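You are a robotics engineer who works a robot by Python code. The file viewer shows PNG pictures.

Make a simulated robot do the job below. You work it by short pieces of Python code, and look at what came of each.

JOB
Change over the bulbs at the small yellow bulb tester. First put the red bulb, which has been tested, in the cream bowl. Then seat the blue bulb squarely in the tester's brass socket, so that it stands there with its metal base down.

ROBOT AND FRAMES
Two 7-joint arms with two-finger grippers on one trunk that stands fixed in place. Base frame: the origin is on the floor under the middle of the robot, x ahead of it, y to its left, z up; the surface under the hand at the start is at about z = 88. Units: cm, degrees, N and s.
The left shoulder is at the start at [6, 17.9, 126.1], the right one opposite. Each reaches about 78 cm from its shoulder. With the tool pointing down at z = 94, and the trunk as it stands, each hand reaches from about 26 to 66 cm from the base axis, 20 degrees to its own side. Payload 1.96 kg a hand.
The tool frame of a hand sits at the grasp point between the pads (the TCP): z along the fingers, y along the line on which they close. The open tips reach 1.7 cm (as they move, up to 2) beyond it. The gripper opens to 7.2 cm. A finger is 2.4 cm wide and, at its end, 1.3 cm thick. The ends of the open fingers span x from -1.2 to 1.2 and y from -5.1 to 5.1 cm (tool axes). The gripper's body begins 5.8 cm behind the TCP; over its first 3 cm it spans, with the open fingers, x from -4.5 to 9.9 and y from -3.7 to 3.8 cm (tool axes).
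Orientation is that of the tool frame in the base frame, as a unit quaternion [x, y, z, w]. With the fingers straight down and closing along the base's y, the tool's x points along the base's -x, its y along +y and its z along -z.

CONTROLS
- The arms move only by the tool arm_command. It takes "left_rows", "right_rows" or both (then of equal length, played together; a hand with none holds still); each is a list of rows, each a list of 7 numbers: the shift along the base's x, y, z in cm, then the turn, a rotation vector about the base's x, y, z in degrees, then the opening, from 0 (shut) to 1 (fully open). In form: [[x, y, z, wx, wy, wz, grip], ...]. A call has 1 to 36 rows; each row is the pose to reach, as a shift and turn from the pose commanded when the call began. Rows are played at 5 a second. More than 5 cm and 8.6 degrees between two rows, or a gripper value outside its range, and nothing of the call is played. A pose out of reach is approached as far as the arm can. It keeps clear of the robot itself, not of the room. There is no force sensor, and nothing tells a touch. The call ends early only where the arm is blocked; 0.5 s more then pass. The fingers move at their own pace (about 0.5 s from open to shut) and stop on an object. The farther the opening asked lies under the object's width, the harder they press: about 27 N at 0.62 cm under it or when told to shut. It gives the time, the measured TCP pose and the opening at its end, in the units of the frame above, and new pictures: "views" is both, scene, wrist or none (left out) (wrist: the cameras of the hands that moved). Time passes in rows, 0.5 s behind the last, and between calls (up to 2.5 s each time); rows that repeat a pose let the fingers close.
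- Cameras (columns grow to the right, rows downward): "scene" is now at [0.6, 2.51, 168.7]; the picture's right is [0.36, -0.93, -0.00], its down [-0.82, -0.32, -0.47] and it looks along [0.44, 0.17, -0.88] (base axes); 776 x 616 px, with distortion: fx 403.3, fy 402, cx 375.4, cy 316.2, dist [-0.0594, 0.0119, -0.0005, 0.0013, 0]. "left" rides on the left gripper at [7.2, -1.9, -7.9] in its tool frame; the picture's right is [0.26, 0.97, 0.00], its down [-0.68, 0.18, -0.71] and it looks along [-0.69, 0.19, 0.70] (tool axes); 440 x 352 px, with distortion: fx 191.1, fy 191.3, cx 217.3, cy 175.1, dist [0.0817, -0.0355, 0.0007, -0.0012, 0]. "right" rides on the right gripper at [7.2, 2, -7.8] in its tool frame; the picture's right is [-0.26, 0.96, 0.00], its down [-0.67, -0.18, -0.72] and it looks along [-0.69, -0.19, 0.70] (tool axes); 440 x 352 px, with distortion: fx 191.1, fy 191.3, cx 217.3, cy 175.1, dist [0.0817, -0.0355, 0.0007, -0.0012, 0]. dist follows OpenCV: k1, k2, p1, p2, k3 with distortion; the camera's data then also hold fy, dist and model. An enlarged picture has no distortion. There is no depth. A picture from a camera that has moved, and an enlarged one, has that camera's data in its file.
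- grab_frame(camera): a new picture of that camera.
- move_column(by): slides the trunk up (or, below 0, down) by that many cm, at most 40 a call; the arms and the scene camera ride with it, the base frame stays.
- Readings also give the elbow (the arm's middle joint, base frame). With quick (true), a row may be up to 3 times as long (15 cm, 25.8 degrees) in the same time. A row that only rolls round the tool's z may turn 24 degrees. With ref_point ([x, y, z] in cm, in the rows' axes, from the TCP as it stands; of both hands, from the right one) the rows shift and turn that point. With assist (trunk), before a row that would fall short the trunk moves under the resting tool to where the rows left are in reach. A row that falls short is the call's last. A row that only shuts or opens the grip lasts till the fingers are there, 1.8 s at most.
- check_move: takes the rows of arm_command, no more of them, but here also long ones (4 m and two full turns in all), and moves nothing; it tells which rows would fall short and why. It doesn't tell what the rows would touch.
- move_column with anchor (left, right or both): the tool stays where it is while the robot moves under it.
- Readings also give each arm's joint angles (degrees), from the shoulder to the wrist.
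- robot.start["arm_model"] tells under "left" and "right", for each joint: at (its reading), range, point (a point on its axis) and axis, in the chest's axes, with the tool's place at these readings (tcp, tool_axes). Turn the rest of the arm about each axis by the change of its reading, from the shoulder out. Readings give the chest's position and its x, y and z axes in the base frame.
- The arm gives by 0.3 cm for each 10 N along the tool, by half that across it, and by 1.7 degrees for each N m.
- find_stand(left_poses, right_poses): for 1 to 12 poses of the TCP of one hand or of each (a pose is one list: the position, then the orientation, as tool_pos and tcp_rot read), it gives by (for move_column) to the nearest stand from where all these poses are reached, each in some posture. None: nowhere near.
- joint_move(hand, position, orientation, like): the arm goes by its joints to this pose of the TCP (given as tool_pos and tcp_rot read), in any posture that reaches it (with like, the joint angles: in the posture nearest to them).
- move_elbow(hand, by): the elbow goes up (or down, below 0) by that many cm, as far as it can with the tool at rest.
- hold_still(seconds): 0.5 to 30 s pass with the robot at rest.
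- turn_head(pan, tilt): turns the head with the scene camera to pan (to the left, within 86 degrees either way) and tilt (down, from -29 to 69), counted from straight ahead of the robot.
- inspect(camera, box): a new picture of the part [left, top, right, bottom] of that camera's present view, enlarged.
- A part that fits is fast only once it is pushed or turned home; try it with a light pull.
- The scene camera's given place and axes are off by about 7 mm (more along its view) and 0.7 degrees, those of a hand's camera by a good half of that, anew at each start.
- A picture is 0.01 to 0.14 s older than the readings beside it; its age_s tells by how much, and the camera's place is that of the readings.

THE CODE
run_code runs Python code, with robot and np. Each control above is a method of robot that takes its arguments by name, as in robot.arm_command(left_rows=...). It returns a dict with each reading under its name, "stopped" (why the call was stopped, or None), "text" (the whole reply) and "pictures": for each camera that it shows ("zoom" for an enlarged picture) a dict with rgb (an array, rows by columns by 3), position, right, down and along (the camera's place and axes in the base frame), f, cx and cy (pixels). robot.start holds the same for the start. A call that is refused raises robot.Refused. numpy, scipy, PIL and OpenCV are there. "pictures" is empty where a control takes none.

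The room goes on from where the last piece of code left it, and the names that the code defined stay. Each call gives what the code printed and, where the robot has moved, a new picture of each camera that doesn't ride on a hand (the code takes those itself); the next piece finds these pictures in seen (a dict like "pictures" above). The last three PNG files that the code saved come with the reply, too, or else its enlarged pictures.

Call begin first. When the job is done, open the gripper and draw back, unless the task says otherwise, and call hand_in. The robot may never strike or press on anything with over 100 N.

Request:
begin()

```text
The code runs in /workdir/runs/start0.
time: 0.0
left_tool_pos: [40.43, 18.97, 116.91]
left_tcp_rot: [0.0, 1.0, 0.001, 0.0]
left_width: 7.2
left_joint angles: [2.0, 8.7, 0.2, 119.4, 0.0, 51.9, -1.7]
left_elbow: [13.26, 17.98, 152.21]
right_tool_pos: [37.91, -13.5, 117.99]
right_tcp_rot: [0.0, 1.0, 0.0, -0.001]
right_width: 7.22
right_joint angles: [-17.4, 3.2, -9.5, 123.5, 0.7, 53.3, 7.6]
right_elbow: [10.78, -16.94, 152.87]
trunk travel left (down, up): [-80.6, 18.4]
chest position: [0.13, -0.02, 126.08]
chest axes: [[1.0, -0.0002, -0.0013], [0.0002, 1.0, -0.0002], [0.0013, 0.0002, 1.0]]
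head pan, tilt: [21.3, 61.8]
at 0 s; pictures: scene
```

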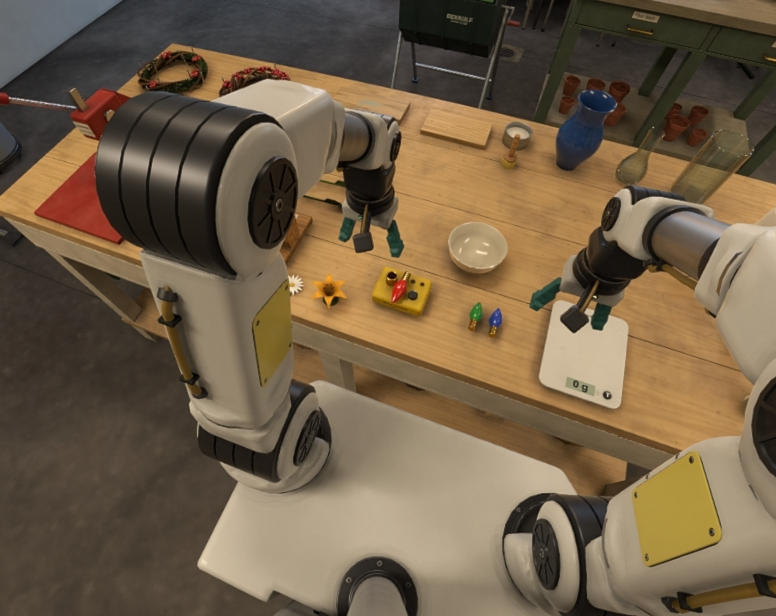

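```python
from PIL import Image
import cv2
print(robot.start.keys())
print(robot.start['arm_model'])
def save(p,name,scale=1):
    im=Image.fromarray(np.asarray(p['rgb']).astype('uint8'))
    if scale!=1: im=im.resize((im.width*scale,im.height*scale),Image.BICUBIC)
    im.save(name)
r=robot.inspect(camera='scene',box=[350,210,530,350]); z0=r['pictures']['zoom']; print(r['text']); save(z0,'z0.png')
l=robot.grab_frame(camera='left'); save(l['pictures']['left'],'l.png',2); print(l['text'])
rr=robot.grab_frame(camera='right'); save(rr['pictures']['right'],'r.png',2)
print({k:v for k,v in l['pictures']['left'].items() if k!='rgb'})
print({k:v for k,v in z0.items() if k!='rgb'})
```

```text
dict_keys(['stopped', 'text', 'time', 'left_tool_pos', 'left_tcp_rot', 'left_width', 'left_joint angles', 'left_elbow', 'right_tool_pos', 'right_tcp_rot', 'right_width', 'right_joint angles', 'right_elbow', 'trunk travel left (down, up)', 'chest position', 'chest axes', 'head pan, tilt', 'pictures', 'arm_model'])
{'left': {'at': [1.96, 8.67, 0.23, 119.36, -0.05, 51.94, -1.72], 'range': [[-129.0, 129.0], [-18.0, 155.0], [-147.0, 147.0], [2.0, 147.0], [-164.0, 164.0], [-115.0, 55.0], [-172.0, 172.0]], 'point': [[5.85, 17.84, -9.95], [5.83, 17.84, 0.05], [7.04, 17.88, 8.06], [13.28, 18.07, 26.22], [23.3, 18.38, 22.79], [40.08, 18.88, 9.69], [40.09, 18.88, 2.69]], 'axis': [[-0.0013, -0.0002, 1.0], [-0.0342, 0.9994, 0.0001], [-0.1493, -0.005, -0.9888], [-0.0302, 0.9995, -0.0005], [-0.7881, -0.0235, 0.615], [-0.0297, 0.9996, 0.0001], [-0.0018, -0.0002, 1.0]], 'slides': [False, False, False, False, False, False, False], 'tcp': [40.11, 18.88, -9.11], 'tool_axes': [[-1.0, 0.0002, -0.0018], [0.0002, 1.0, 0.0002], [0.0018, 0.0002, -1.0]]}, 'right': {'at': [-17.37, 3.23, -9.47, 123.53, 0.66, 53.27, 7.55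], 'range': [[-129.0, 129.0], [-18.0, 155.0], [-147.0, 147.0], [2.0, 147.0], [-164.0, 164.0], [-115.0, 55.0], [-172.0, 172.0]], 'point': [[5.85, -17.87, -9.96], [5.83, -17.87, 0.04], [6.26, -17.74, 8.13], [10.67, -16.95, 26.81], [20.68, -15.59, 23.6], [37.61, -13.36, 10.9], [37.62, -13.35, 3.9]], 'axis': [[0.0013, 0.0002, -1.0], [-0.2986, 0.9544, -0.0002], [0.0525, 0.0167, 0.9985], [-0.1377, 0.9904, -0.0093], [0.7955, 0.1049, -0.5968], [-0.1309, 0.9914, -0.0001], [0.0014, 0.0001, -1.0]], 'slides': [False, False, False, False, False, False, False], 'tcp': [37.64, -13.35, -7.9], 'tool_axes': [[-1.0, 0.0006, -0.0014], [0.0006, 1.0, 0.0001], [0.0014, 0.0001, -1.0]]}}
4.27 times; it has an f, cx and cy of its own
taken
{'position': array([ 33.37,  17.16, 124.67]), 'right': array([-0.2615,  0.9652, -0.0012]), 'down': array([0.675 , 0.1838, 0.7146]), 'along': array([ 0.69  ,  0.1861, -0.6995]), 'f': 191.1, 'cx': 217.3, 'cy': 175.1, 'fy': 191.3, 'dist': array([ 0.0817, -0.0355,  0.0007, -0.0012,  0.    ]), 'model': 'radial', 'age_s': 0.033}
{'position': array([  0.6 ,   2.51, 168.7 ]), 'right': array([ 3.627e-01, -9.319e-01, -3.000e-04]), 'down': array([-0.8218, -0.3197, -0.4717]), 'along': array([ 0.4395,  0.1714, -0.8818]), 'f': 1721.1, 'cx': 108.9, 'cy': 464.5, 'age_s': 0.041}
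at 0 s; pictures: z0.png, l.png, r.png
```

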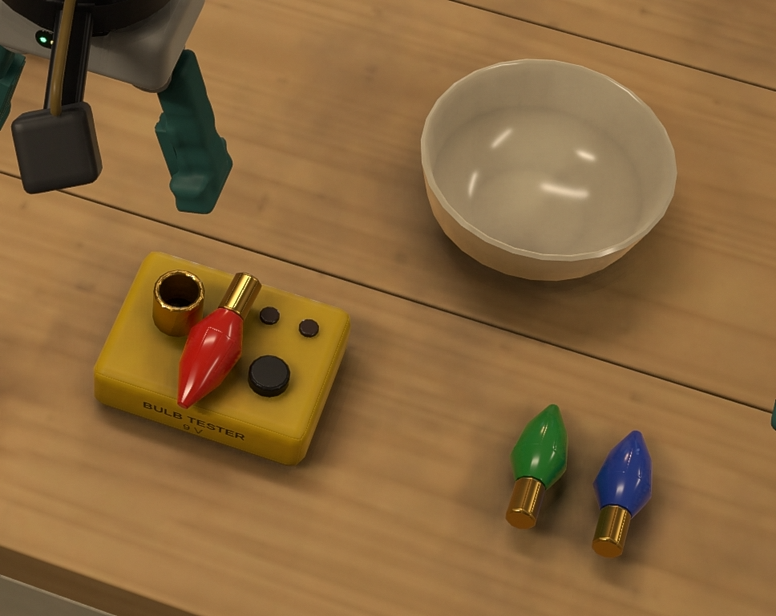

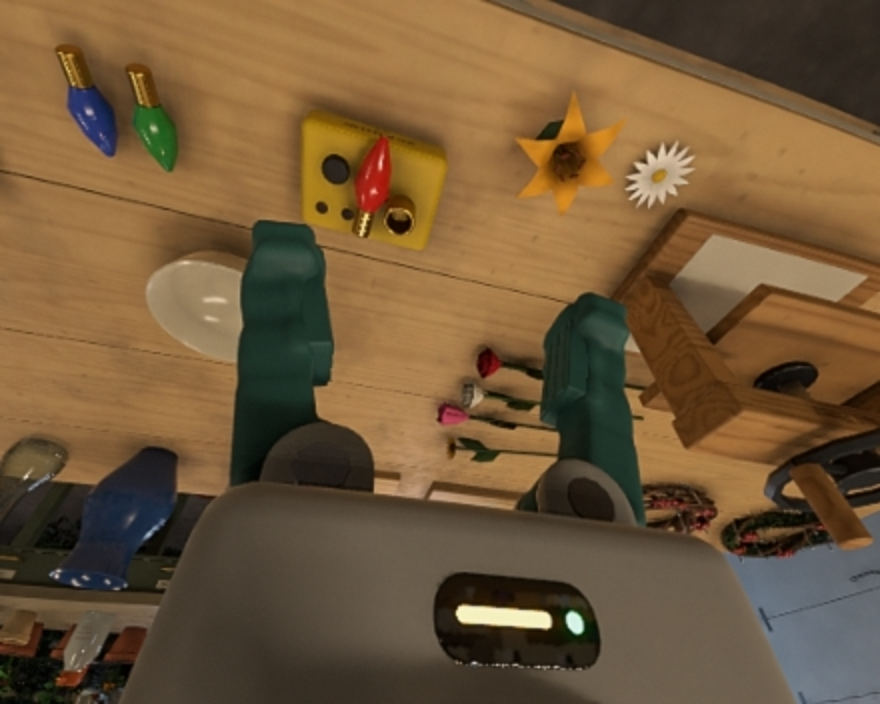

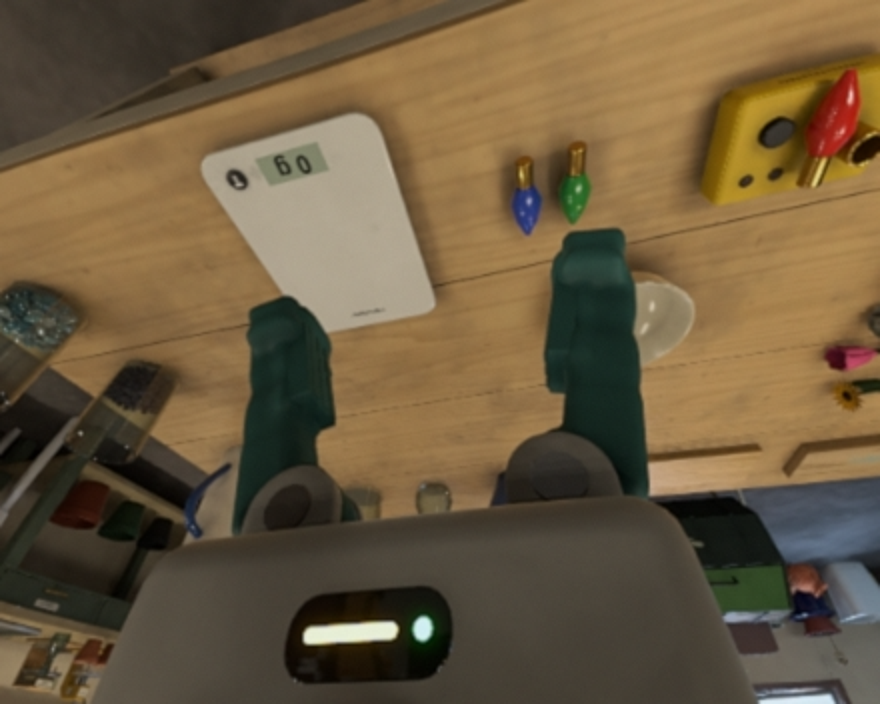

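```python
from scipy.spatial.transform import Rotation as R
np.set_printoptions(precision=2,suppress=True,linewidth=150)
def Kof(p): return np.array([[p['f'],0,p['cx']],[0,p.get('fy',p['f']),p['cy']],[0,0,1.]])
def Dof(p): return np.array(p['dist'],float) if p.get('dist') is not None else np.zeros(5)
def Rof(p):
    M=np.array([p['right'],p['down'],p['along']],float).T
    u,s,vt=np.linalg.svd(M); return u@vt
def ray(p,u,v):
    n=cv2.undistortPoints(np.array([[[u,v]]],float),Kof(p),Dof(p))[0,0]
    d=Rof(p)@np.array([n[0],n[1],1.]); return np.array(p['position'],float),d/np.linalg.norm(d)
def onz(p,u,v,z):
    o,d=ray(p,u,v); return o+d*(z-o[2])/d[2]
def proj(p,X):
    X=np.atleast_2d(np.array(X,float)); c=(X-np.array(p['position']))@Rof(p)
    return cv2.projectPoints(c,np.zeros(3),np.zeros(3),Kof(p),Dof(p))[0][:,0]
def tri(*obs):
    A=np.zeros((3,3));b=np.zeros(3);rs=[]
    for p,u,v in obs:
        o,d=ray(p,u,v);M=np.eye(3)-np.outer(d,d);A+=M;b+=M@o;rs.append((o,M))
    X=np.linalg.solve(A,b); return X,np.array([np.linalg.norm(M@(X-o)) for o,M in rs])
L0=l['pictures']['left'];R0=rr['pictures']['right']
print('socket',tri((z0,179,289),(L0,200,110),(R0,434,75)))
print('red tip',tri((z0,184,406),(L0,192.5,68.5),(R0,426,35)))
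print('red base',tri((z0,248,279),(L0,180,117),(R0,404,92)))
print('button',tri((z0,269,373),(L0,167.5,85),(R0,388,66)))
print('blue tip',tri((z0,637,432),(L0,56,77),(R0,264,117)))
print('blue base',tri((z0,608,546),(L0,33,24),(R0,262,79)))
print('green tip',tri((z0,554,405),(L0,85,85),(R0,286,112)))
print('green base',tri((z0,521,518),(L0,68,34),(R0,288.5,72)))
for z in (92,93,94): print('bowl',onz(z0,548,160,z),onz(z0,421,150,z),onz(z0,676,172,z))
for uv in [(150,252),(350,315),(300,445),(95,375)]: print(onz(z0,*uv,91))
S0=robot.start['pictures']['scene']
for uv in [(300,325),(540,410),(660,455)]: print('edge',onz(S0,*uv,88))
for uv in [(540,380),(620,408),(628,320),(555,300)]: print('scale',onz(S0,*uv,89.5))
```

```text
socket (array([50.13, 18.11, 92.68]), array([0.57, 0.4 , 0.61]))
red tip (array([44.38, 15.72, 91.21]), array([0.68, 0.33, 0.59]))
red base (array([52.44, 14.93, 92.21]), array([0.57, 0.26, 0.46]))
button (array([48.14, 12.15, 90.57]), array([0.48, 0.2 , 0.4 ]))
blue tip (array([53.84, -7.39, 87.08]), array([0.36, 0.1 , 0.36]))
blue base (array([45.49, -7.3 , 88.75]), array([0.32, 0.08, 0.25]))
green tip (array([53.91, -2.78, 87.08]), array([0.38, 0.1 , 0.38]))
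green base (array([45.56, -2.72, 88.7 ]), array([0.36, 0.08, 0.29]))
bowl [65.68  1.57 92.  ] [63.78  8.37 92.  ] [67.44 -5.27 92.  ]
bowl [64.83  1.58 93.  ] [62.96  8.29 93.  ] [66.57 -5.17 93.  ]
bowl [63.98  1.59 94.  ] [62.14  8.22 94.  ] [65.7  -5.07 94.  ]
[52.45 20.3  91.  ]
[52.5   8.85 91.  ]
[43.96  8.85 91.  ]
[44.04 20.23 91.  ]
edge [32.57 33.18 88.  ]
edge [ 32.69 -20.96  88.  ]
edge [ 32.11 -45.25  88.  ]
scale [ 38.41 -19.32  89.5 ]
scale [ 38.29 -35.88  89.5 ]
scale [ 59.84 -35.66  89.5 ]
scale [ 58.98 -19.04  89.5 ]
at 0 s; pictures: none, as the robot has not moved
```

```python
st=dict(robot.start)
cmd={h:[np.array(st[h+'_tool_pos'],float),R.from_quat(st[h+'_tcp_rot']),1.0] for h in('left','right')}
DOWN=R.from_quat([0,1,0,0])
def orient(yaw=0,tilt=0):
    # tilt>0: fingers point forward (+x before yaw)
    return R.from_euler('z',yaw,degrees=True)*R.from_euler('y',-tilt,degrees=True)*DOWN
def mkrows(h,pos=None,rot=None,grip=None,step=3.0,astep=7.0,n=None):
    p0,r0,g0=cmd[h]
    pos=p0 if pos is None else np.array(pos,float); rot=r0 if rot is None else rot; g=g0 if grip is None else grip
    dp=pos-p0; rv=(rot*r0.inv()).as_rotvec(degrees=True)
    if n is None: n=max(1,int(np.ceil(max(np.linalg.norm(dp)/step,np.linalg.norm(rv)/astep))))
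    return [list(map(float,[*(dp*i/n),*(rv*i/n),g])) for i in range(1,n+1)],[pos,rot,g]
def show(r,hs=('left','right')):
    for h in hs:
        q=R.from_quat(r[h+'_tcp_rot'])
        print(h,'pos',np.array(r[h+'_tool_pos']),'err',np.array(r[h+'_tool_pos'])-cmd[h][0],'rerr',(q*cmd[h][1].inv()).as_rotvec(degrees=True),'w',r[h+'_width'],'J',r[h+'_joint angles'])
    if r['stopped']: print('STOPPED',r['stopped'],r['text'])
def go(h,pos=None,rot=None,grip=None,step=3.0,astep=7.0,n=None,hold=0,quiet=False):
    global st
    rows,new=mkrows(h,pos,rot,grip,step,astep,n)
    rows+= [rows[-1]]*hold
    r=robot.arm_command(**{h+'_rows':rows}); st=r; cmd[h]=new
    if not quiet or r['stopped']: show(r,[h])
    if r['stopped']: raise RuntimeError('stopped')
    return r
def chk(h,pos=None,rot=None):
    rows,new=mkrows(h,pos,rot,None,5,8)
    print(robot.check_move(**{h+'_rows':rows})['text'])
def cam(c): return robot.grab_frame(camera=c)['pictures'][c]
def zoom(c,box): return robot.inspect(camera=c,box=[int(b) for b in box])['pictures']['zoom']
def zoomat(c,X,half=50):
    p=cam(c);u,v=proj(p,X)[0]; H,W=p['rgb'].shape[:2]
    hw=half*W/H
    u=np.clip(u,hw,W-hw);v=np.clip(v,half,H-half)
    return zoom(c,[u-hw,v-half,u+hw,v+half])
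go('left',[49,15,104],orient(0,0))
go('right',[48,-9,102],orient(0,0))
L1=cam('left');save(L1,'l.png',2)
L1z=zoomat('left',[48.5,15,92],65);save(L1z,'lz.png')
R1=cam('right');R1z=zoomat('right',[49.5,-6,89],60);save(R1z,'rz.png')
print(L1z['rgb'].shape)
```

```text
left pos [ 49.    14.92 103.96] err [ 0.   -0.08 -0.04] rerr [0.   0.34 0.  ] w 7.2 J [-3.0, 40.0, 1.1, 99.7, -1.1, 40.4, 4.8]
right pos [ 47.84  -8.73 101.88] err [-0.16  0.27 -0.12] rerr [-0.11  0.34 -0.11] w 7.22 J [-16.9, 42.9, -5.6, 99.7, 6.2, 37.8, 7.8]
(351, 440, 3)
at 4 s; pictures: scene, l.png, lz.png, rz.png
```

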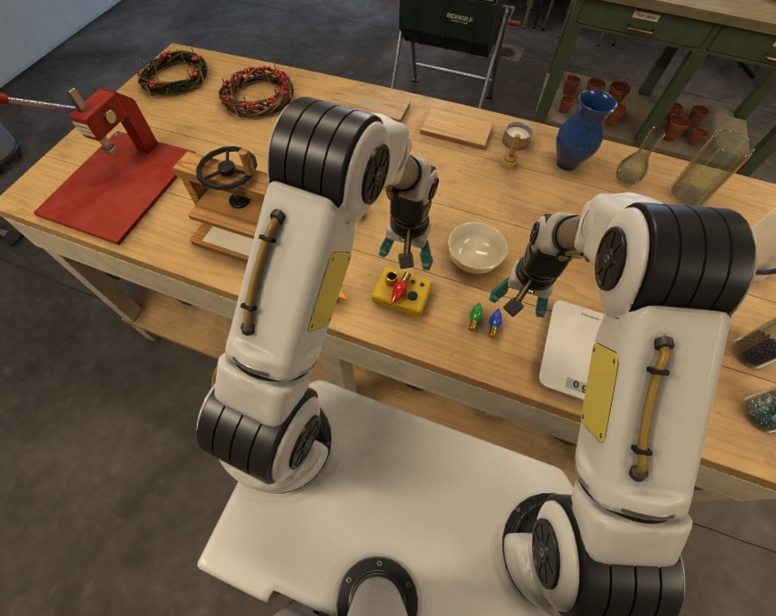

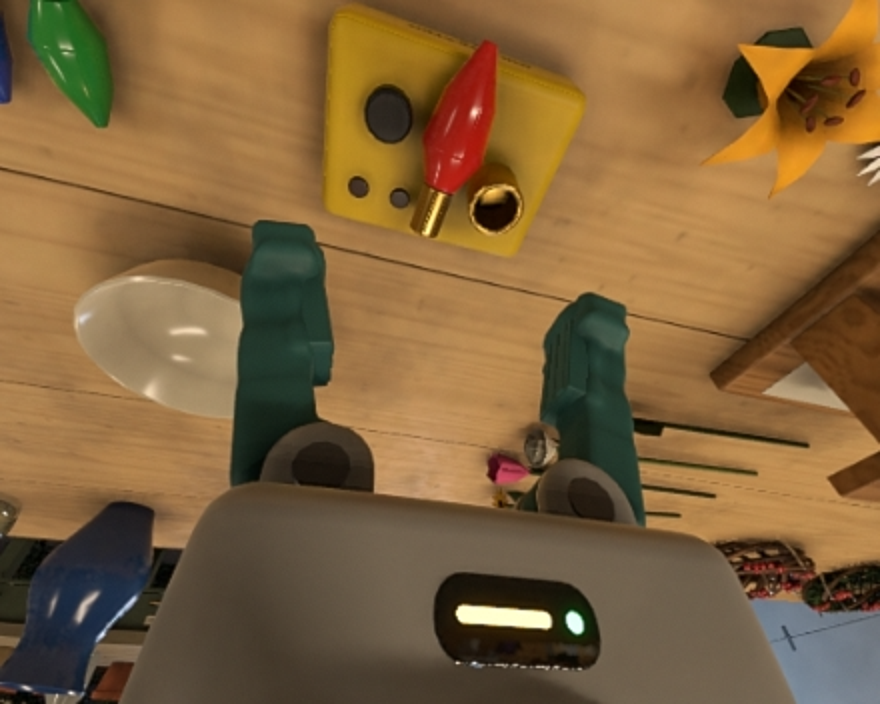

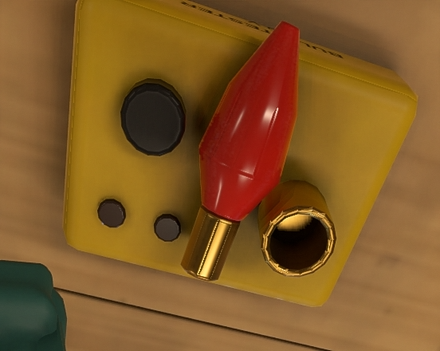

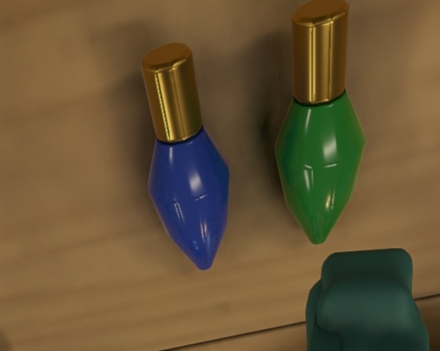

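```python
views={}
def rec(name,h,p):
    p=dict(p); p['tp']=np.array(st[h+'_tool_pos']); p['tq']=R.from_quat(st[h+'_tcp_rot']); p['h']=h; views[name]=p; return p
rec('L1z','left',L1z);rec('R1z','right',R1z)
go('right',[45,-20,112],orient(0,0),quiet=True)
go('left',[43,16,101],orient(0,0))
a=rec('L2z','left',zoomat('left',[48.5,15,92],55));save(a,'a.png',2)
go('left',[48,19,101],orient(-70,0))
b=rec('L3z','left',zoomat('left',[48.5,15,92],60));save(b,'b.png',2)
go('left',[48,12,102],orient(70,0))
c=rec('L4z','left',zoomat('left',[48.5,15,92],60));save(c,'c.png',2)
```

```text
left pos [ 43.01  15.85 100.94] err [ 0.01 -0.15 -0.06] rerr [0.   0.23 0.  ] w 7.2 J [-2.1, 36.6, 1.0, 114.9, -1.2, 28.5, 4.0]
left pos [ 47.9   19.05 100.97] err [-0.1   0.05 -0.03] rerr [-0.15  0.39  0.04] w 7.2 J [15.8, 44.3, 17.1, 102.0, -19.9, 36.9, -57.1]
left pos [ 47.89  11.8  101.82] err [-0.11 -0.2  -0.18] rerr [0.09 0.07 0.05] w 7.2 J [-20.2, 43.0, -14.6, 101.5, 16.2, 37.5, 66.6]
at 15 s; pictures: scene, a.png, b.png, c.png
```

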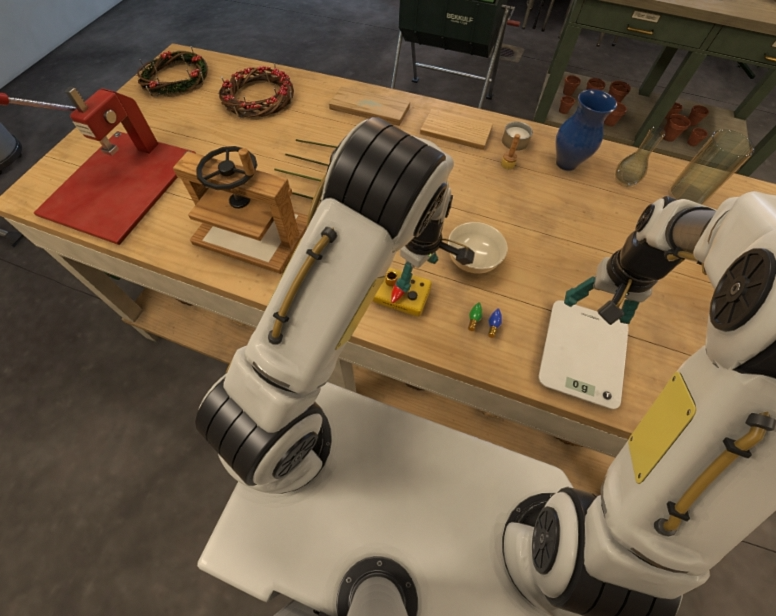

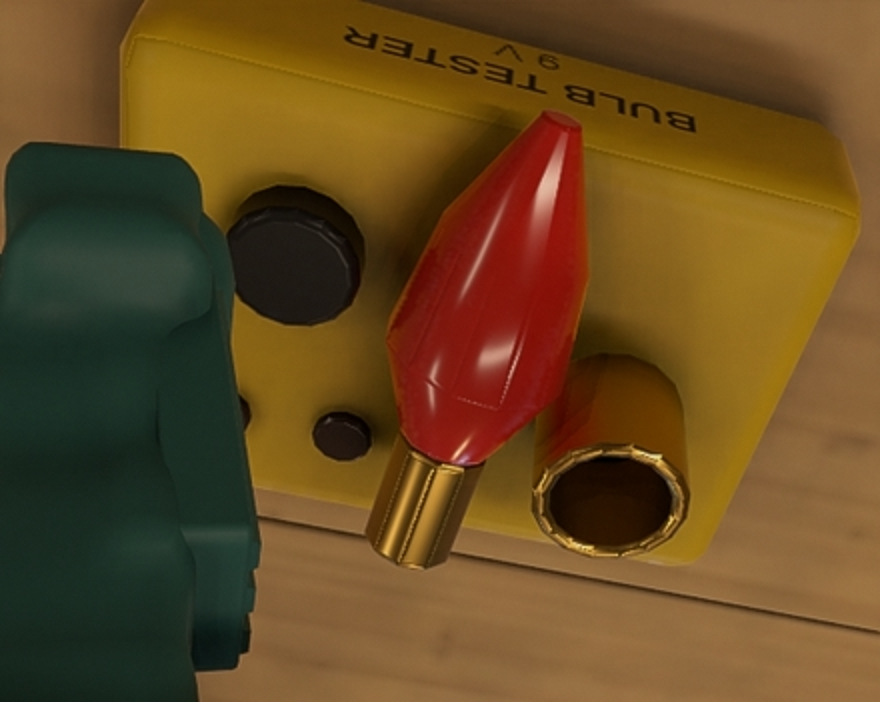

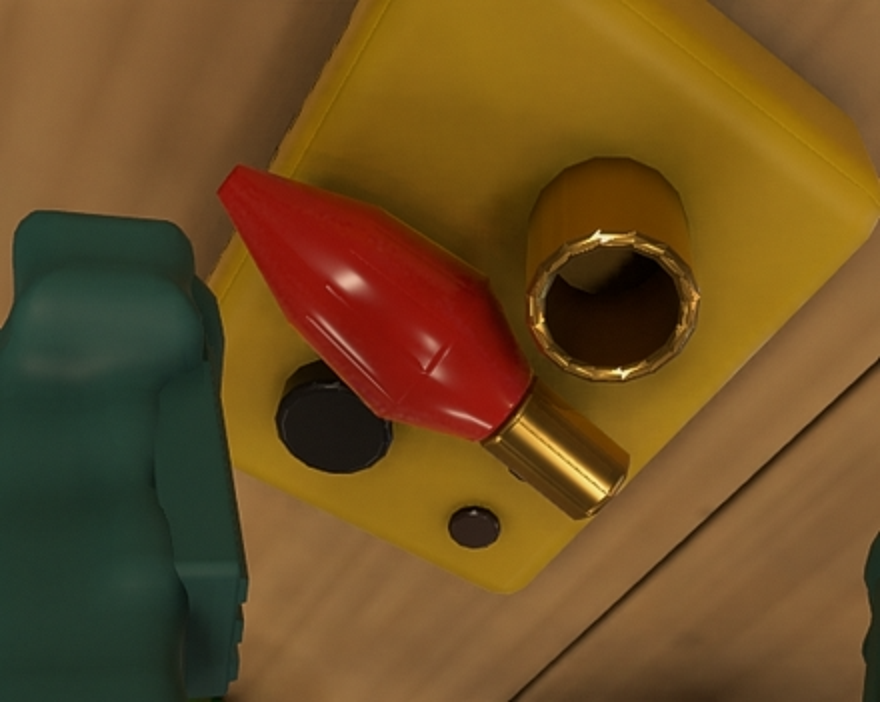

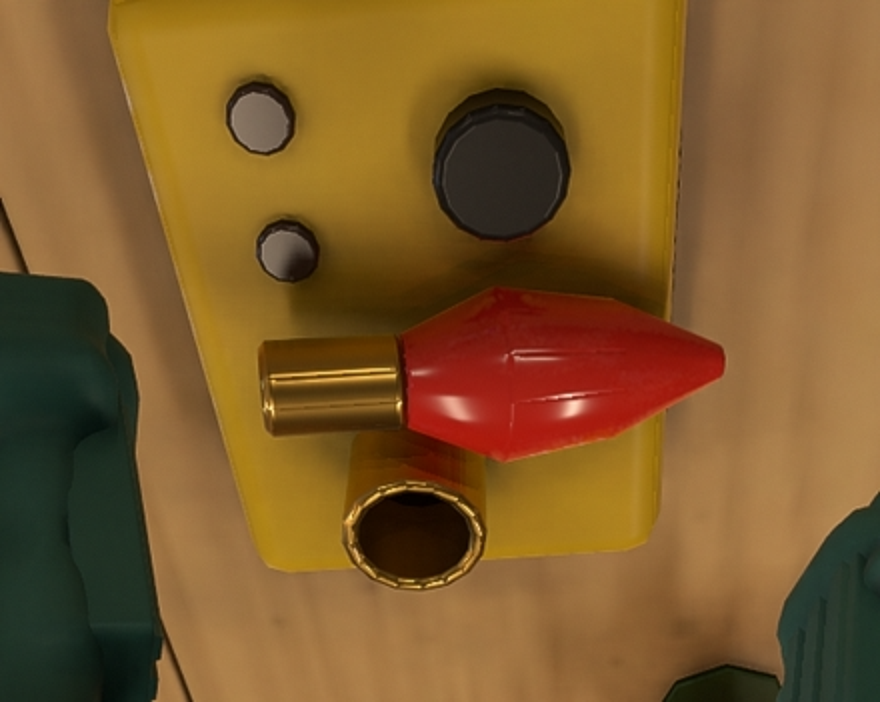

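```python
from scipy.optimize import least_squares
def h2(u,v): return ((u+.5)/2-.5,(v+.5)/2-.5)
obsL={'sock':{'L1z':(298.5,242),'L2z':h2(611,500),'L3z':h2(613.5,305),'L4z':h2(415,535)},
'btn':{'L1z':(152.5,119),'L2z':h2(294,266),'L3z':h2(334,428),'L4z':h2(501.5,171)},
'led1':{'L1z':(166,228),'L2z':h2(341.5,437),'L4z':h2(287.5,252)},
'led2':{'L1z':(111,213),'L3z':h2(474,528),'L4z':h2(261,118)},
'rtip':{'L1z':(289,25),'L2z':h2(562,120),'L3z':h2(228,178),'L4z':h2(724,360)},
'rbase':{'L3z':h2(606,490),'L4z':h2(266,388),'L2z':h2(405,548)},
'rneck':{'L3z':h2(508,410),'L4z':h2(403,382),'L2z':h2(443,445),'L1z':(220,211)}}
def corr(p,x):
    q=dict(p); T=p['tq'].as_matrix()
    q['position']=np.array(p['position'])+T@x[:3]
    M=T@R.from_rotvec(x[3:6],degrees=True).as_matrix()@T.T@Rof(p)
    q['right'],q['down'],q['along']=M.T
    return q
def bundle(obs,prior=(0.3,0.4)):
    names=list(obs); X0=[tri(*[(views[v],*uv) for v,uv in obs[n].items()]) for n in names]
    for n,x in zip(names,X0): print('raw',n,x)
    def res(z):
        out=list(z[:3]/prior[0])+list(z[3:6]/prior[1])
        for i,n in enumerate(names):
            for v,uv in obs[n].items():
                p=corr(views[v],z[:6]); X=z[6+3*i:9+3*i]
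                d=np.linalg.norm(X-p['position'])
                out+=list((proj(p,X)[0]-uv)*d/p['f']/0.05)
        return np.array(out)
    s=least_squares(res,np.concatenate([np.zeros(6)]+[x[0] for x in X0]))
    C=np.linalg.inv(s.jac.T@s.jac); sd=np.sqrt(np.diag(C))
    print('mount',s.x[:6],'sd',sd[:6],'rms cm',np.sqrt(np.mean(s.fun[6:]**2))*.05)
    P={n:s.x[6+3*i:9+3*i] for i,n in enumerate(names)}
    for i,n in enumerate(names): print(n,P[n],sd[6+3*i:9+3*i])
    return s.x[:6],P
mL,PL=bundle(obsL)
c=corr(views['L4z'],mL)
zs=PL['sock'][2]
print('sock outer',np.linalg.norm(onz(c,*h2(343,535),zs)-onz(c,*h2(487,535),zs)),'inner',np.linalg.norm(onz(c,*h2(357,535),zs)-onz(c,*h2(473,535),zs)))
zb=PL['btn'][2]
print('btn',np.linalg.norm(onz(c,*h2(433,171),zb)-onz(c,*h2(570,171),zb)))
ax=PL['rtip']-PL['rbase'];print('len',np.linalg.norm(ax),ax/np.linalg.norm(ax))
def width(p,uv1,uv2,X):
    d=np.linalg.norm(X-p['position']); return d*np.linalg.norm(ray(p,*uv1)[1]-ray(p,*uv2)[1])
print('base d',width(c,h2(330,338),h2(332,433),PL['rneck']),'belly',width(c,h2(498,287),h2(505,461),PL['rneck']+ax*.2))
print('belly at',onz(c,*h2(502,374),PL['rneck'][2]-.2),'shoulder',onz(c,*h2(613,367),PL['rneck'][2]-.4))
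```

```text
raw sock (array([49.53, 18.12, 93.57]), array([0.02, 0.13, 0.22, 0.29]))
raw btn (array([47.57, 12.27, 91.78]), array([0.07, 0.2 , 0.27, 0.35]))
raw led1 (array([51.2 , 13.48, 91.36]), array([0.06, 0.19, 0.24]))
raw led2 (array([51.29, 11.22, 91.26]), array([0.09, 0.26, 0.28]))
raw rtip (array([43.91, 15.76, 92.15]), array([0.03, 0.17, 0.29, 0.39]))
raw rbase (array([51.79, 14.96, 93.31]), array([0.24, 0.37, 0.17]))
raw rneck (array([49.48, 15.2 , 93.02]), array([0.28, 0.35, 0.17, 0.08]))
mount [-0.31 -0.16  0.01 -0.1   0.57  0.84] sd [0.11 0.11 0.3  0.29 0.31 0.24] rms cm 0.04039515211099928
sock [49.64 17.85 93.59] [0.03 0.03 0.31]
btn [47.58 12.1  91.83] [0.03 0.03 0.32]
led1 [51.31 13.24 91.39] [0.05 0.04 0.33]
led2 [51.25 11.05 91.33] [0.04 0.03 0.32]
rtip [44.02 15.63 92.21] [0.03 0.03 0.31]
rbase [51.79 14.68 93.33] [0.04 0.04 0.31]
rneck [49.53 14.96 93.05] [0.03 0.03 0.31]
sock outer 2.6457683966778673 inner 2.1313132182073717
btn 2.1581716189725517
len 7.910513498423778 [-0.98  0.12 -0.14]
base d 1.5579125074382685 belly 2.883903642098246
belly at [47.82 15.06 92.85] shoulder [45.92 15.24 92.65]
at 15 s; pictures: none, as the robot has not moved
```

```python
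go('left',[44,16,102],orient(0,0),quiet=True)
go('left',[41,18,98.5],orient(0,35))
a=rec('L5z','left',zoomat('left',[48.5,15,92.5],45));save(a,'a.png',2)
go('left',[45,16,104],orient(0,0),quiet=True)
go('left',[47,14,102],R.from_euler('x',-35,degrees=True)*orient(0,0))
b=rec('L6z','left',zoomat('left',[48.5,15,92.5],55));save(b,'b.png',2)
go('left',[47,17,102],R.from_euler('x',30,degrees=True)*orient(0,0))
c=rec('L7z','left',zoomat('left',[48.5,15,92.5],55));save(c,'c.png',2)
for v in ('L5z','L6z','L7z'):
    print(v,{n:tuple((proj(corr(views[v],mL),PL[n])[0]*2+.5).round()) for n in PL})
```

```text
left pos [40.73 17.98 98.36] err [-0.27 -0.02 -0.14] rerr [ 0.1   0.09 -0.33] w 7.2 J [-2.7, 38.3, -2.8, 140.0, -2.3, -33.3, 3.0]
left pos [ 46.9   13.92 101.96] err [-0.1  -0.08 -0.04] rerr [-0.17  0.18 -0.18] w 7.2 J [31.3, 50.0, 26.0, 102.0, 22.4, 41.6, -30.8]
left pos [ 46.9   16.93 101.95] err [-0.1  -0.07 -0.05] rerr [-0.09  0.19  0.17] w 7.2 J [-31.3, 47.9, -20.7, 100.6, -19.6, 43.9, 31.4]
L5z {'sock': (np.float64(663.0), np.float64(514.0)), 'btn': (np.float64(221.0), np.float64(204.0)), 'led1': (np.float64(345.0), np.float64(341.0)), 'led2': (np.float64(184.0), np.float64(299.0)), 'rtip': (np.float64(547.0), np.float64(126.0)), 'rbase': (np.float64(424.0), np.float64(504.0)), 'rneck': (np.float64(450.0), np.float64(426.0))}
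L6z {'sock': (np.float64(598.0), np.float64(543.0)), 'btn': (np.float64(351.0), np.float64(180.0)), 'led1': (np.float64(329.0), np.float64(406.0)), 'led2': (np.float64(224.0), np.float64(337.0)), 'rtip': (np.float64(716.0), np.float64(53.0)), 'rbase': (np.float64(345.0), np.float64(524.0)), 'rneck': (np.float64(431.0), np.float64(413.0))}
L7z {'sock': (np.float64(695.0), np.float64(464.0)), 'btn': (np.float64(163.0), np.float64(248.0)), 'led1': (np.float64(307.0), np.float64(502.0)), 'led2': (np.float64(116.0), np.float64(510.0)), 'rtip': (np.float64(497.0), np.float64(-64.0)), 'rbase': (np.float64(455.0), np.float64(604.0)), 'rneck': (np.float64(466.0), np.float64(448.0))}
at 25 s; pictures: scene, a.png, b.png, c.png
```

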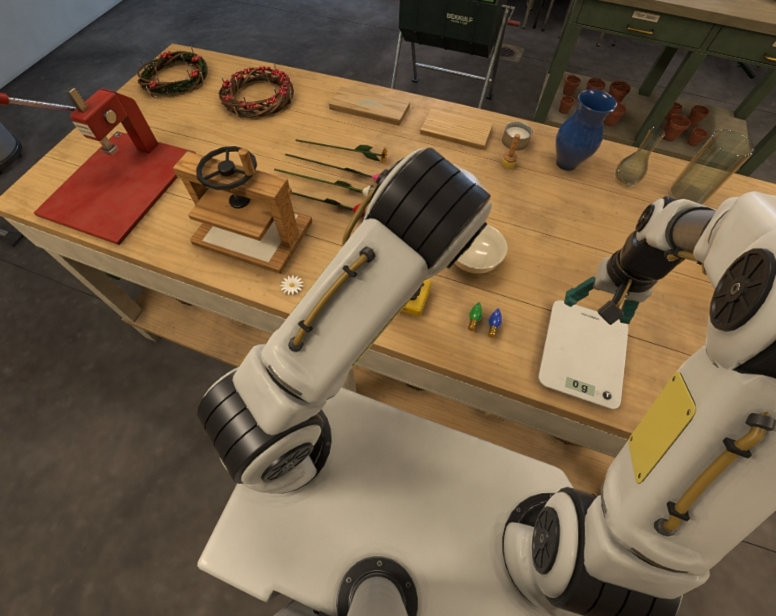

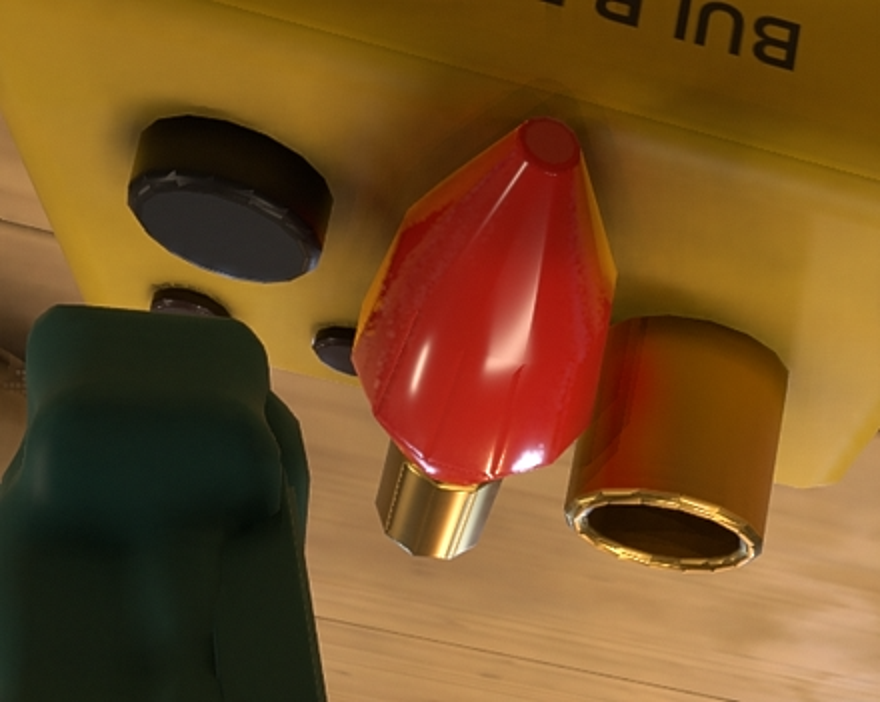

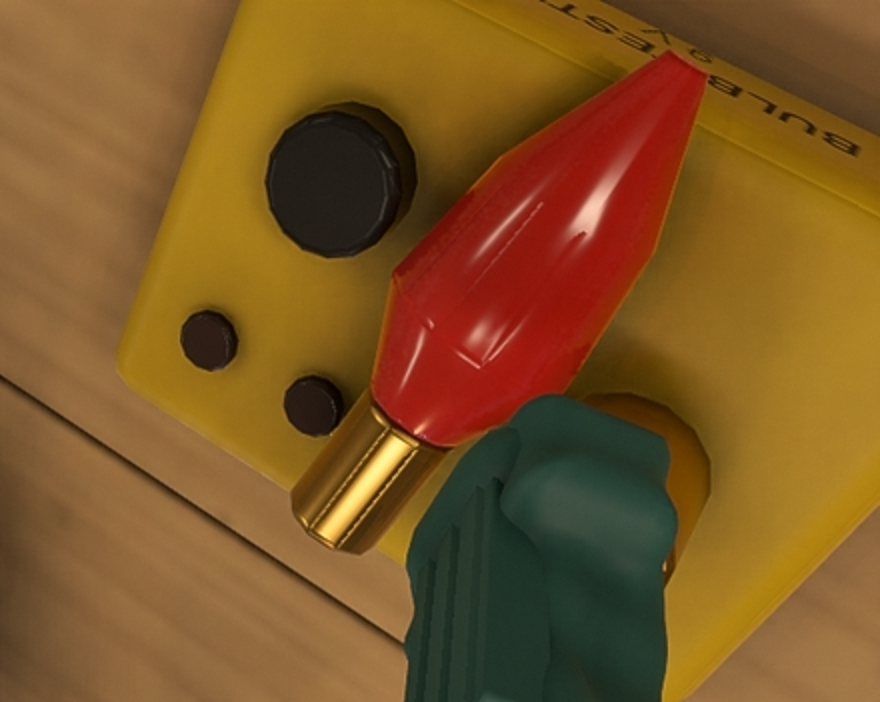

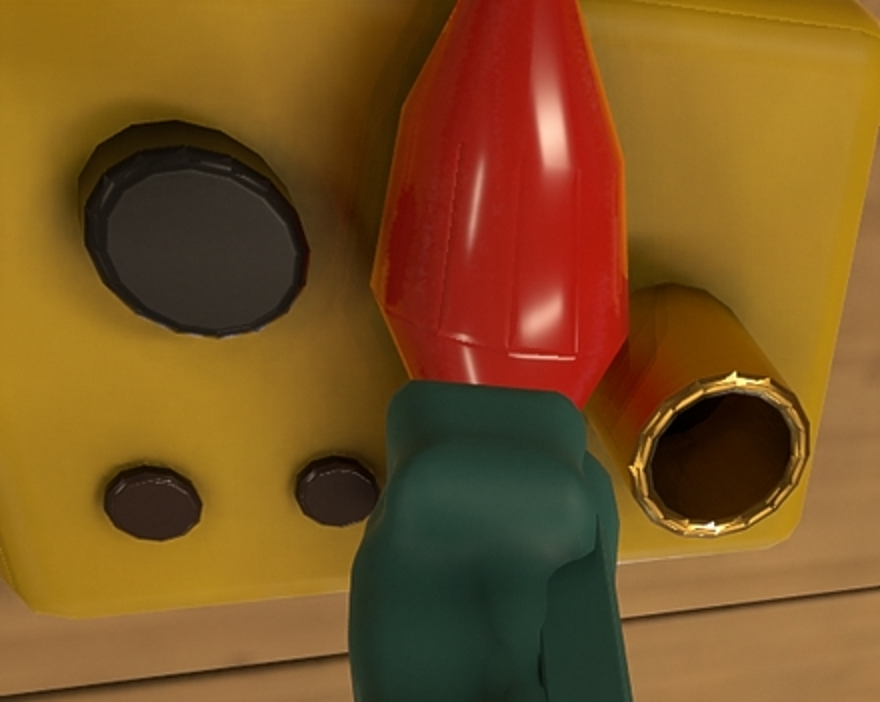

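```python
obsL['sock'].update({'L5z':h2(664,529),'L7z':h2(719.5,455)})
obsL['btn'].update({'L5z':h2(227,227),'L6z':h2(333,184),'L7z':h2(197,245)})
obsL['led1'].update({'L6z':h2(312,407),'L7z':h2(338,494)})
obsL['led2'].update({'L6z':h2(208,341),'L7z':h2(153,506)})
obsL['rtip'].update({'L5z':h2(548,145),'L6z':h2(690,60)})
mL,PL=bundle(obsL)
go('left',[46.5,15.3,99],orient(-7,0),grip=0.58,hold=2)
a=rec('L8','left',cam('left'));save(a,'a.png',2)
b=rec('L8z','left',zoom('left',[140,60,300,188]));
def tool2w(p,X): return p['tp']+p['tq'].apply(X)
def draw(p,pts,name,scale=2,m=None,col=(0,255,255)):
    im=cv2.resize(np.ascontiguousarray(p['rgb']).astype('uint8'),None,fx=scale,fy=scale,interpolation=cv2.INTER_CUBIC)
    q=corr(p,m) if m is not None else p
    for u,v in proj(q,pts):
        cv2.circle(im,(int(round((u+.5)*scale-.5)),int(round((v+.5)*scale-.5))),2,col,-1)
    Image.fromarray(im).save(name)
w=st['left_width']/2
pts=[tool2w(b,[x,s*y,z]) for x in(-1.2,1.2) for s in(-1,1) for y in(w,w+1.3) for z in (2.0,)]+[tool2w(b,[1.2,s*w,z]) for s in (-1,1) for z in (0,1)]
draw(b,pts+list(PL.values()),'b.png',2,mL)
```

```text
raw sock (array([49.48, 18.18, 93.7 ]), array([0.07, 0.04, 0.23, 0.35, 0.08, 0.24]))
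raw btn (array([47.51, 12.34, 91.97]), array([0.06, 0.13, 0.28, 0.42, 0.16, 0.18, 0.27]))
raw led1 (array([51.12, 13.51, 91.56]), array([0.06, 0.13, 0.32, 0.17, 0.35]))
raw led2 (array([51.24, 11.31, 91.4 ]), array([0.02, 0.25, 0.34, 0.16, 0.35]))
raw rtip (array([43.91, 15.76, 92.24]), array([0.02, 0.15, 0.3 , 0.4 , 0.16, 0.15]))
raw rbase (array([51.79, 14.96, 93.31]), array([0.24, 0.37, 0.17]))
raw rneck (array([49.48, 15.2 , 93.02]), array([0.28, 0.35, 0.17, 0.08]))
mount [-0.26 -0.25 -0.5   0.07  0.33  0.13] sd [0.08 0.1  0.05 0.26 0.21 0.17] rms cm 0.05559830628802992
sock [49.6  17.88 94.12] [0.03 0.03 0.05]
btn [47.62 12.1  92.39] [0.03 0.02 0.05]
led1 [51.35 13.3  91.91] [0.04 0.03 0.08]
led2 [51.32 11.11 91.9 ] [0.03 0.03 0.07]
rtip [44.04 15.58 92.69] [0.03 0.03 0.05]
rbase [51.81 14.73 93.88] [0.04 0.03 0.07]
rneck [49.54 14.95 93.59] [0.03 0.03 0.07]
left pos [46.38 15.14 99.02] err [-0.12 -0.16  0.02] rerr [ 0.11 -0.01  0.12] w 4.2 J [-1.7, 44.2, 2.5, 105.1, -3.8, 30.7, -0.1]
at 26 s; pictures: scene, a.png, b.png
```

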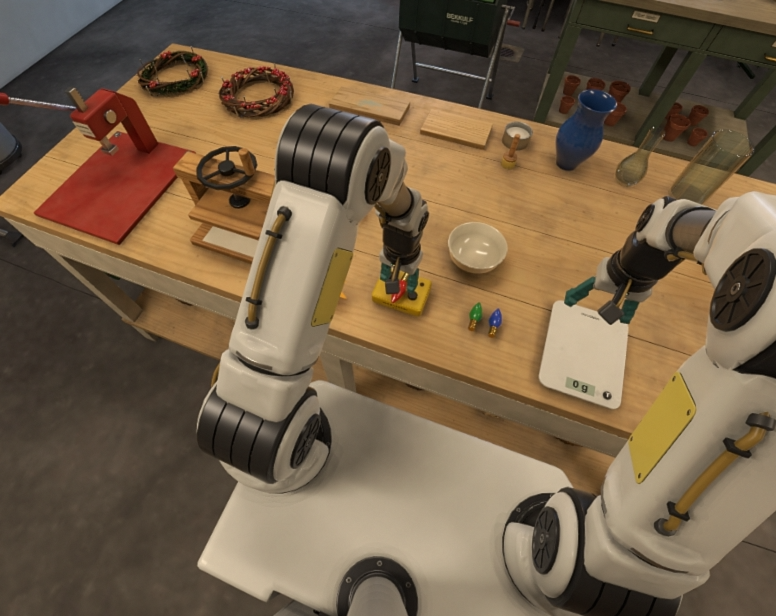

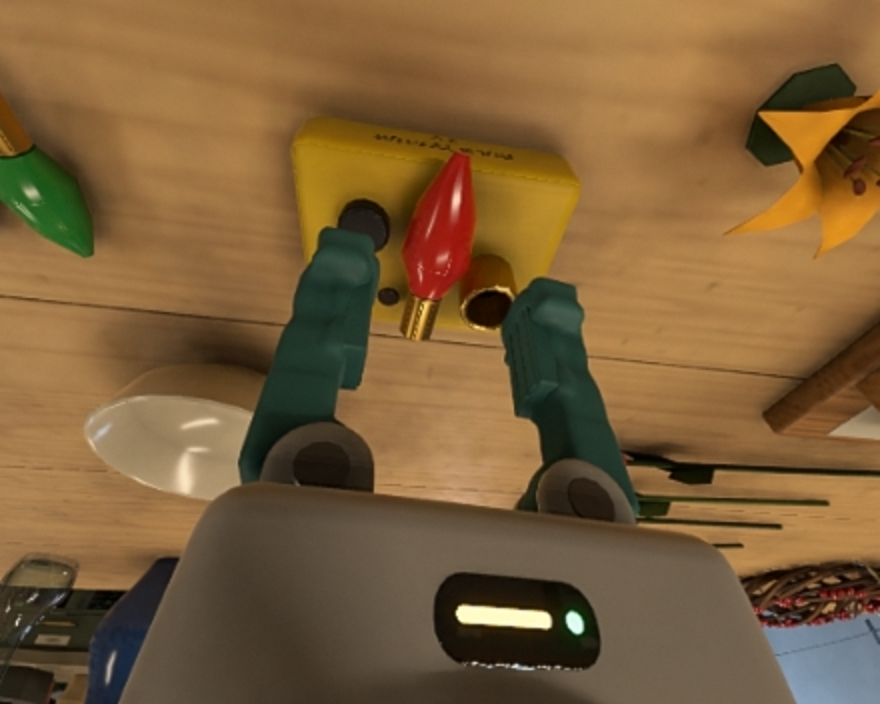

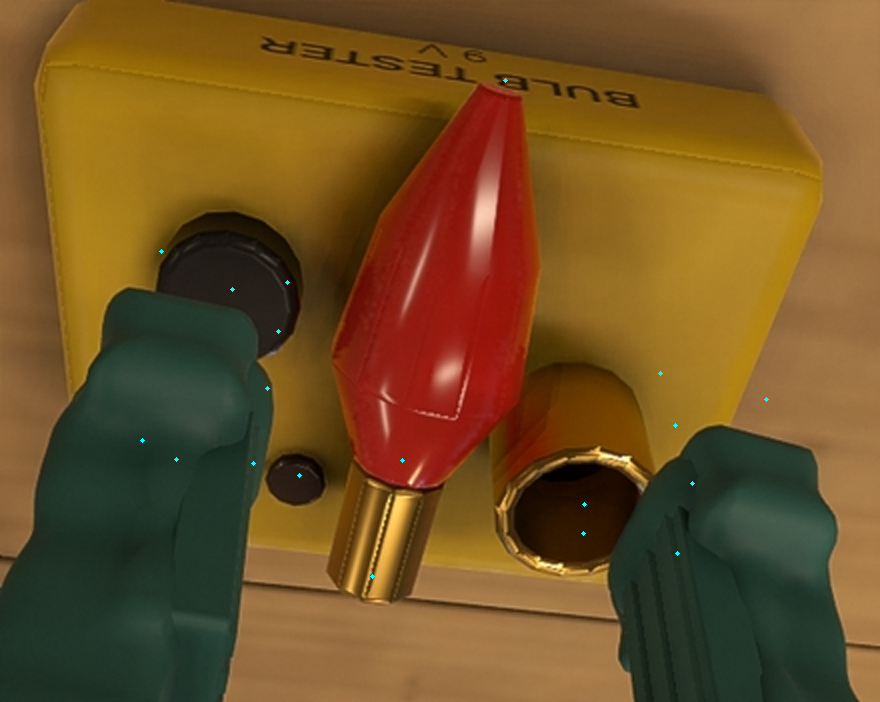

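```python
chk('right',[46,-6,104],orient(90,35))
go('right',[46,-8,105],orient(90,35))
go('right',[46,-3,97],orient(90,35))
a=rec('R2','right',cam('right'));save(a,'a.png',2)
b=rec('R2z','right',zoomat('right',[48,15,94.5],36));save(b,'b.png',2)
```

```text
every row is in reach
right pos [ 45.93  -7.83 105.  ] err [-0.07  0.17  0.  ] rerr [-0.03  0.1  -0.05] w 7.22 J [27.5, 44.0, 31.1, 107.8, 23.3, 37.3, -112.8]
right pos [45.82 -2.77 97.17] err [-0.18  0.23  0.17] rerr [ 0.05  0.18 -0.03] w 7.22 J [19.7, 58.6, 30.1, 102.4, 22.1, 26.2, -112.6]
at 31 s; pictures: scene, a.png, b.png
```

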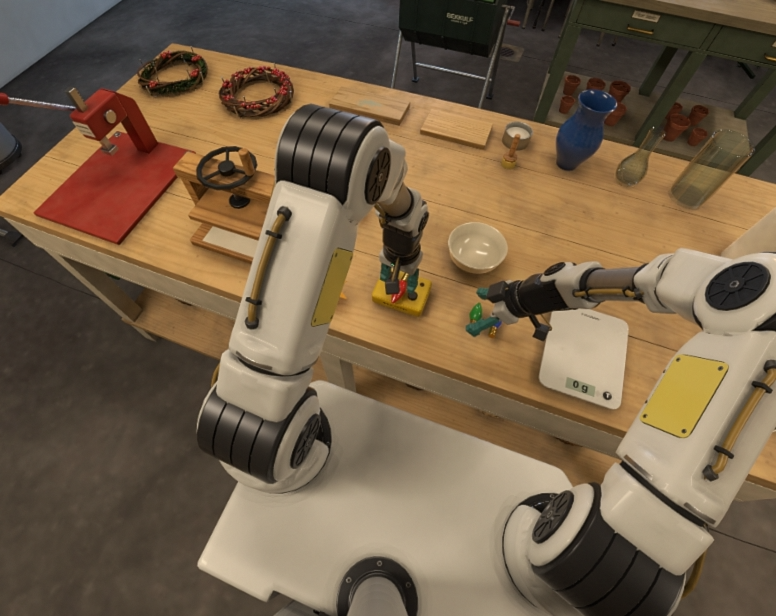

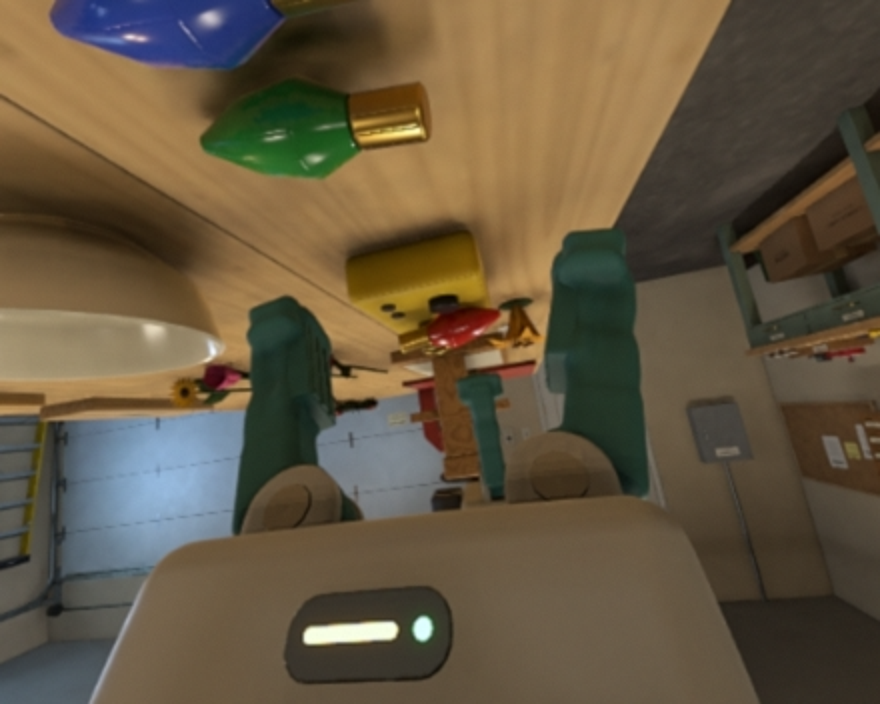

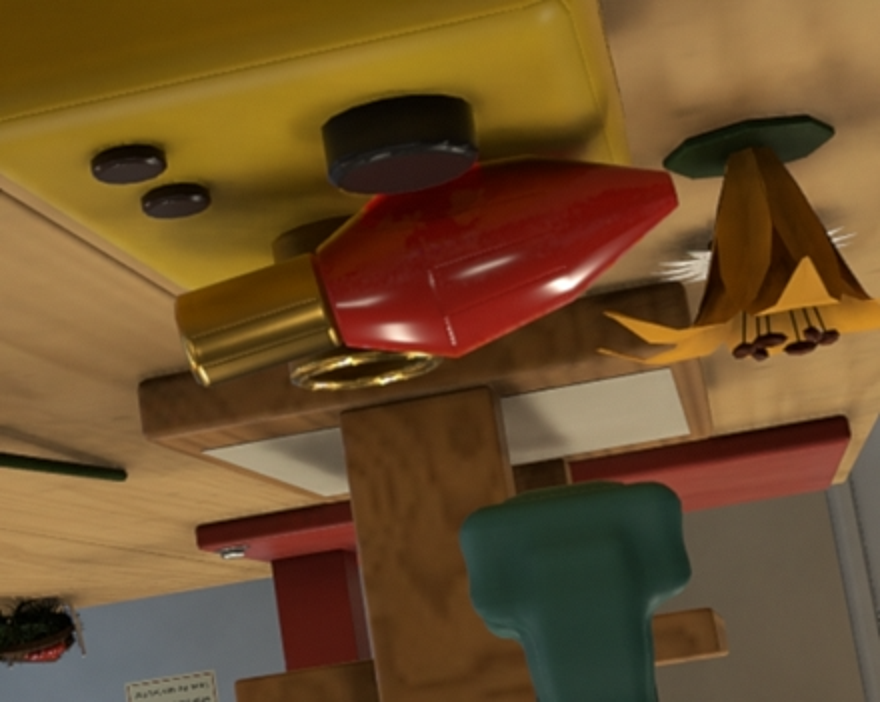

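```python
go('left',[46.6,15.42,97.2],orient(-6.5,0),step=1)
go('left',[46.6,15.42,95.2],step=0.7)
a=rec('L9z','left',zoom('left',[140,80,300,208]));save(a,'a.png',2)
b=rec('R3z','right',zoomat('right',[47.5,15,93.5],30));
w=st['left_width']/2
pts=[tool2w(a,[x,-w-1.3,z]) for x in(-1.2,0,1.2) for z in (0,1.7,2.0,)]
draw(b,pts+list(PL.values()),'b.png',2)
```

```text
left pos [46.62 15.38 97.07] err [ 0.02 -0.04 -0.13] rerr [-0.23  0.01  0.19] w 4.2 J [-1.1, 47.6, 2.6, 103.6, -3.5, 28.8, -0.4]
left pos [46.48 15.36 95.28] err [-0.12 -0.06  0.08] rerr [-0.24 -0.1   0.19] w 4.2 J [-1.3, 50.7, 2.5, 102.4, -3.6, 26.8, -0.3]
at 33 s; pictures: scene, a.png, b.png
```

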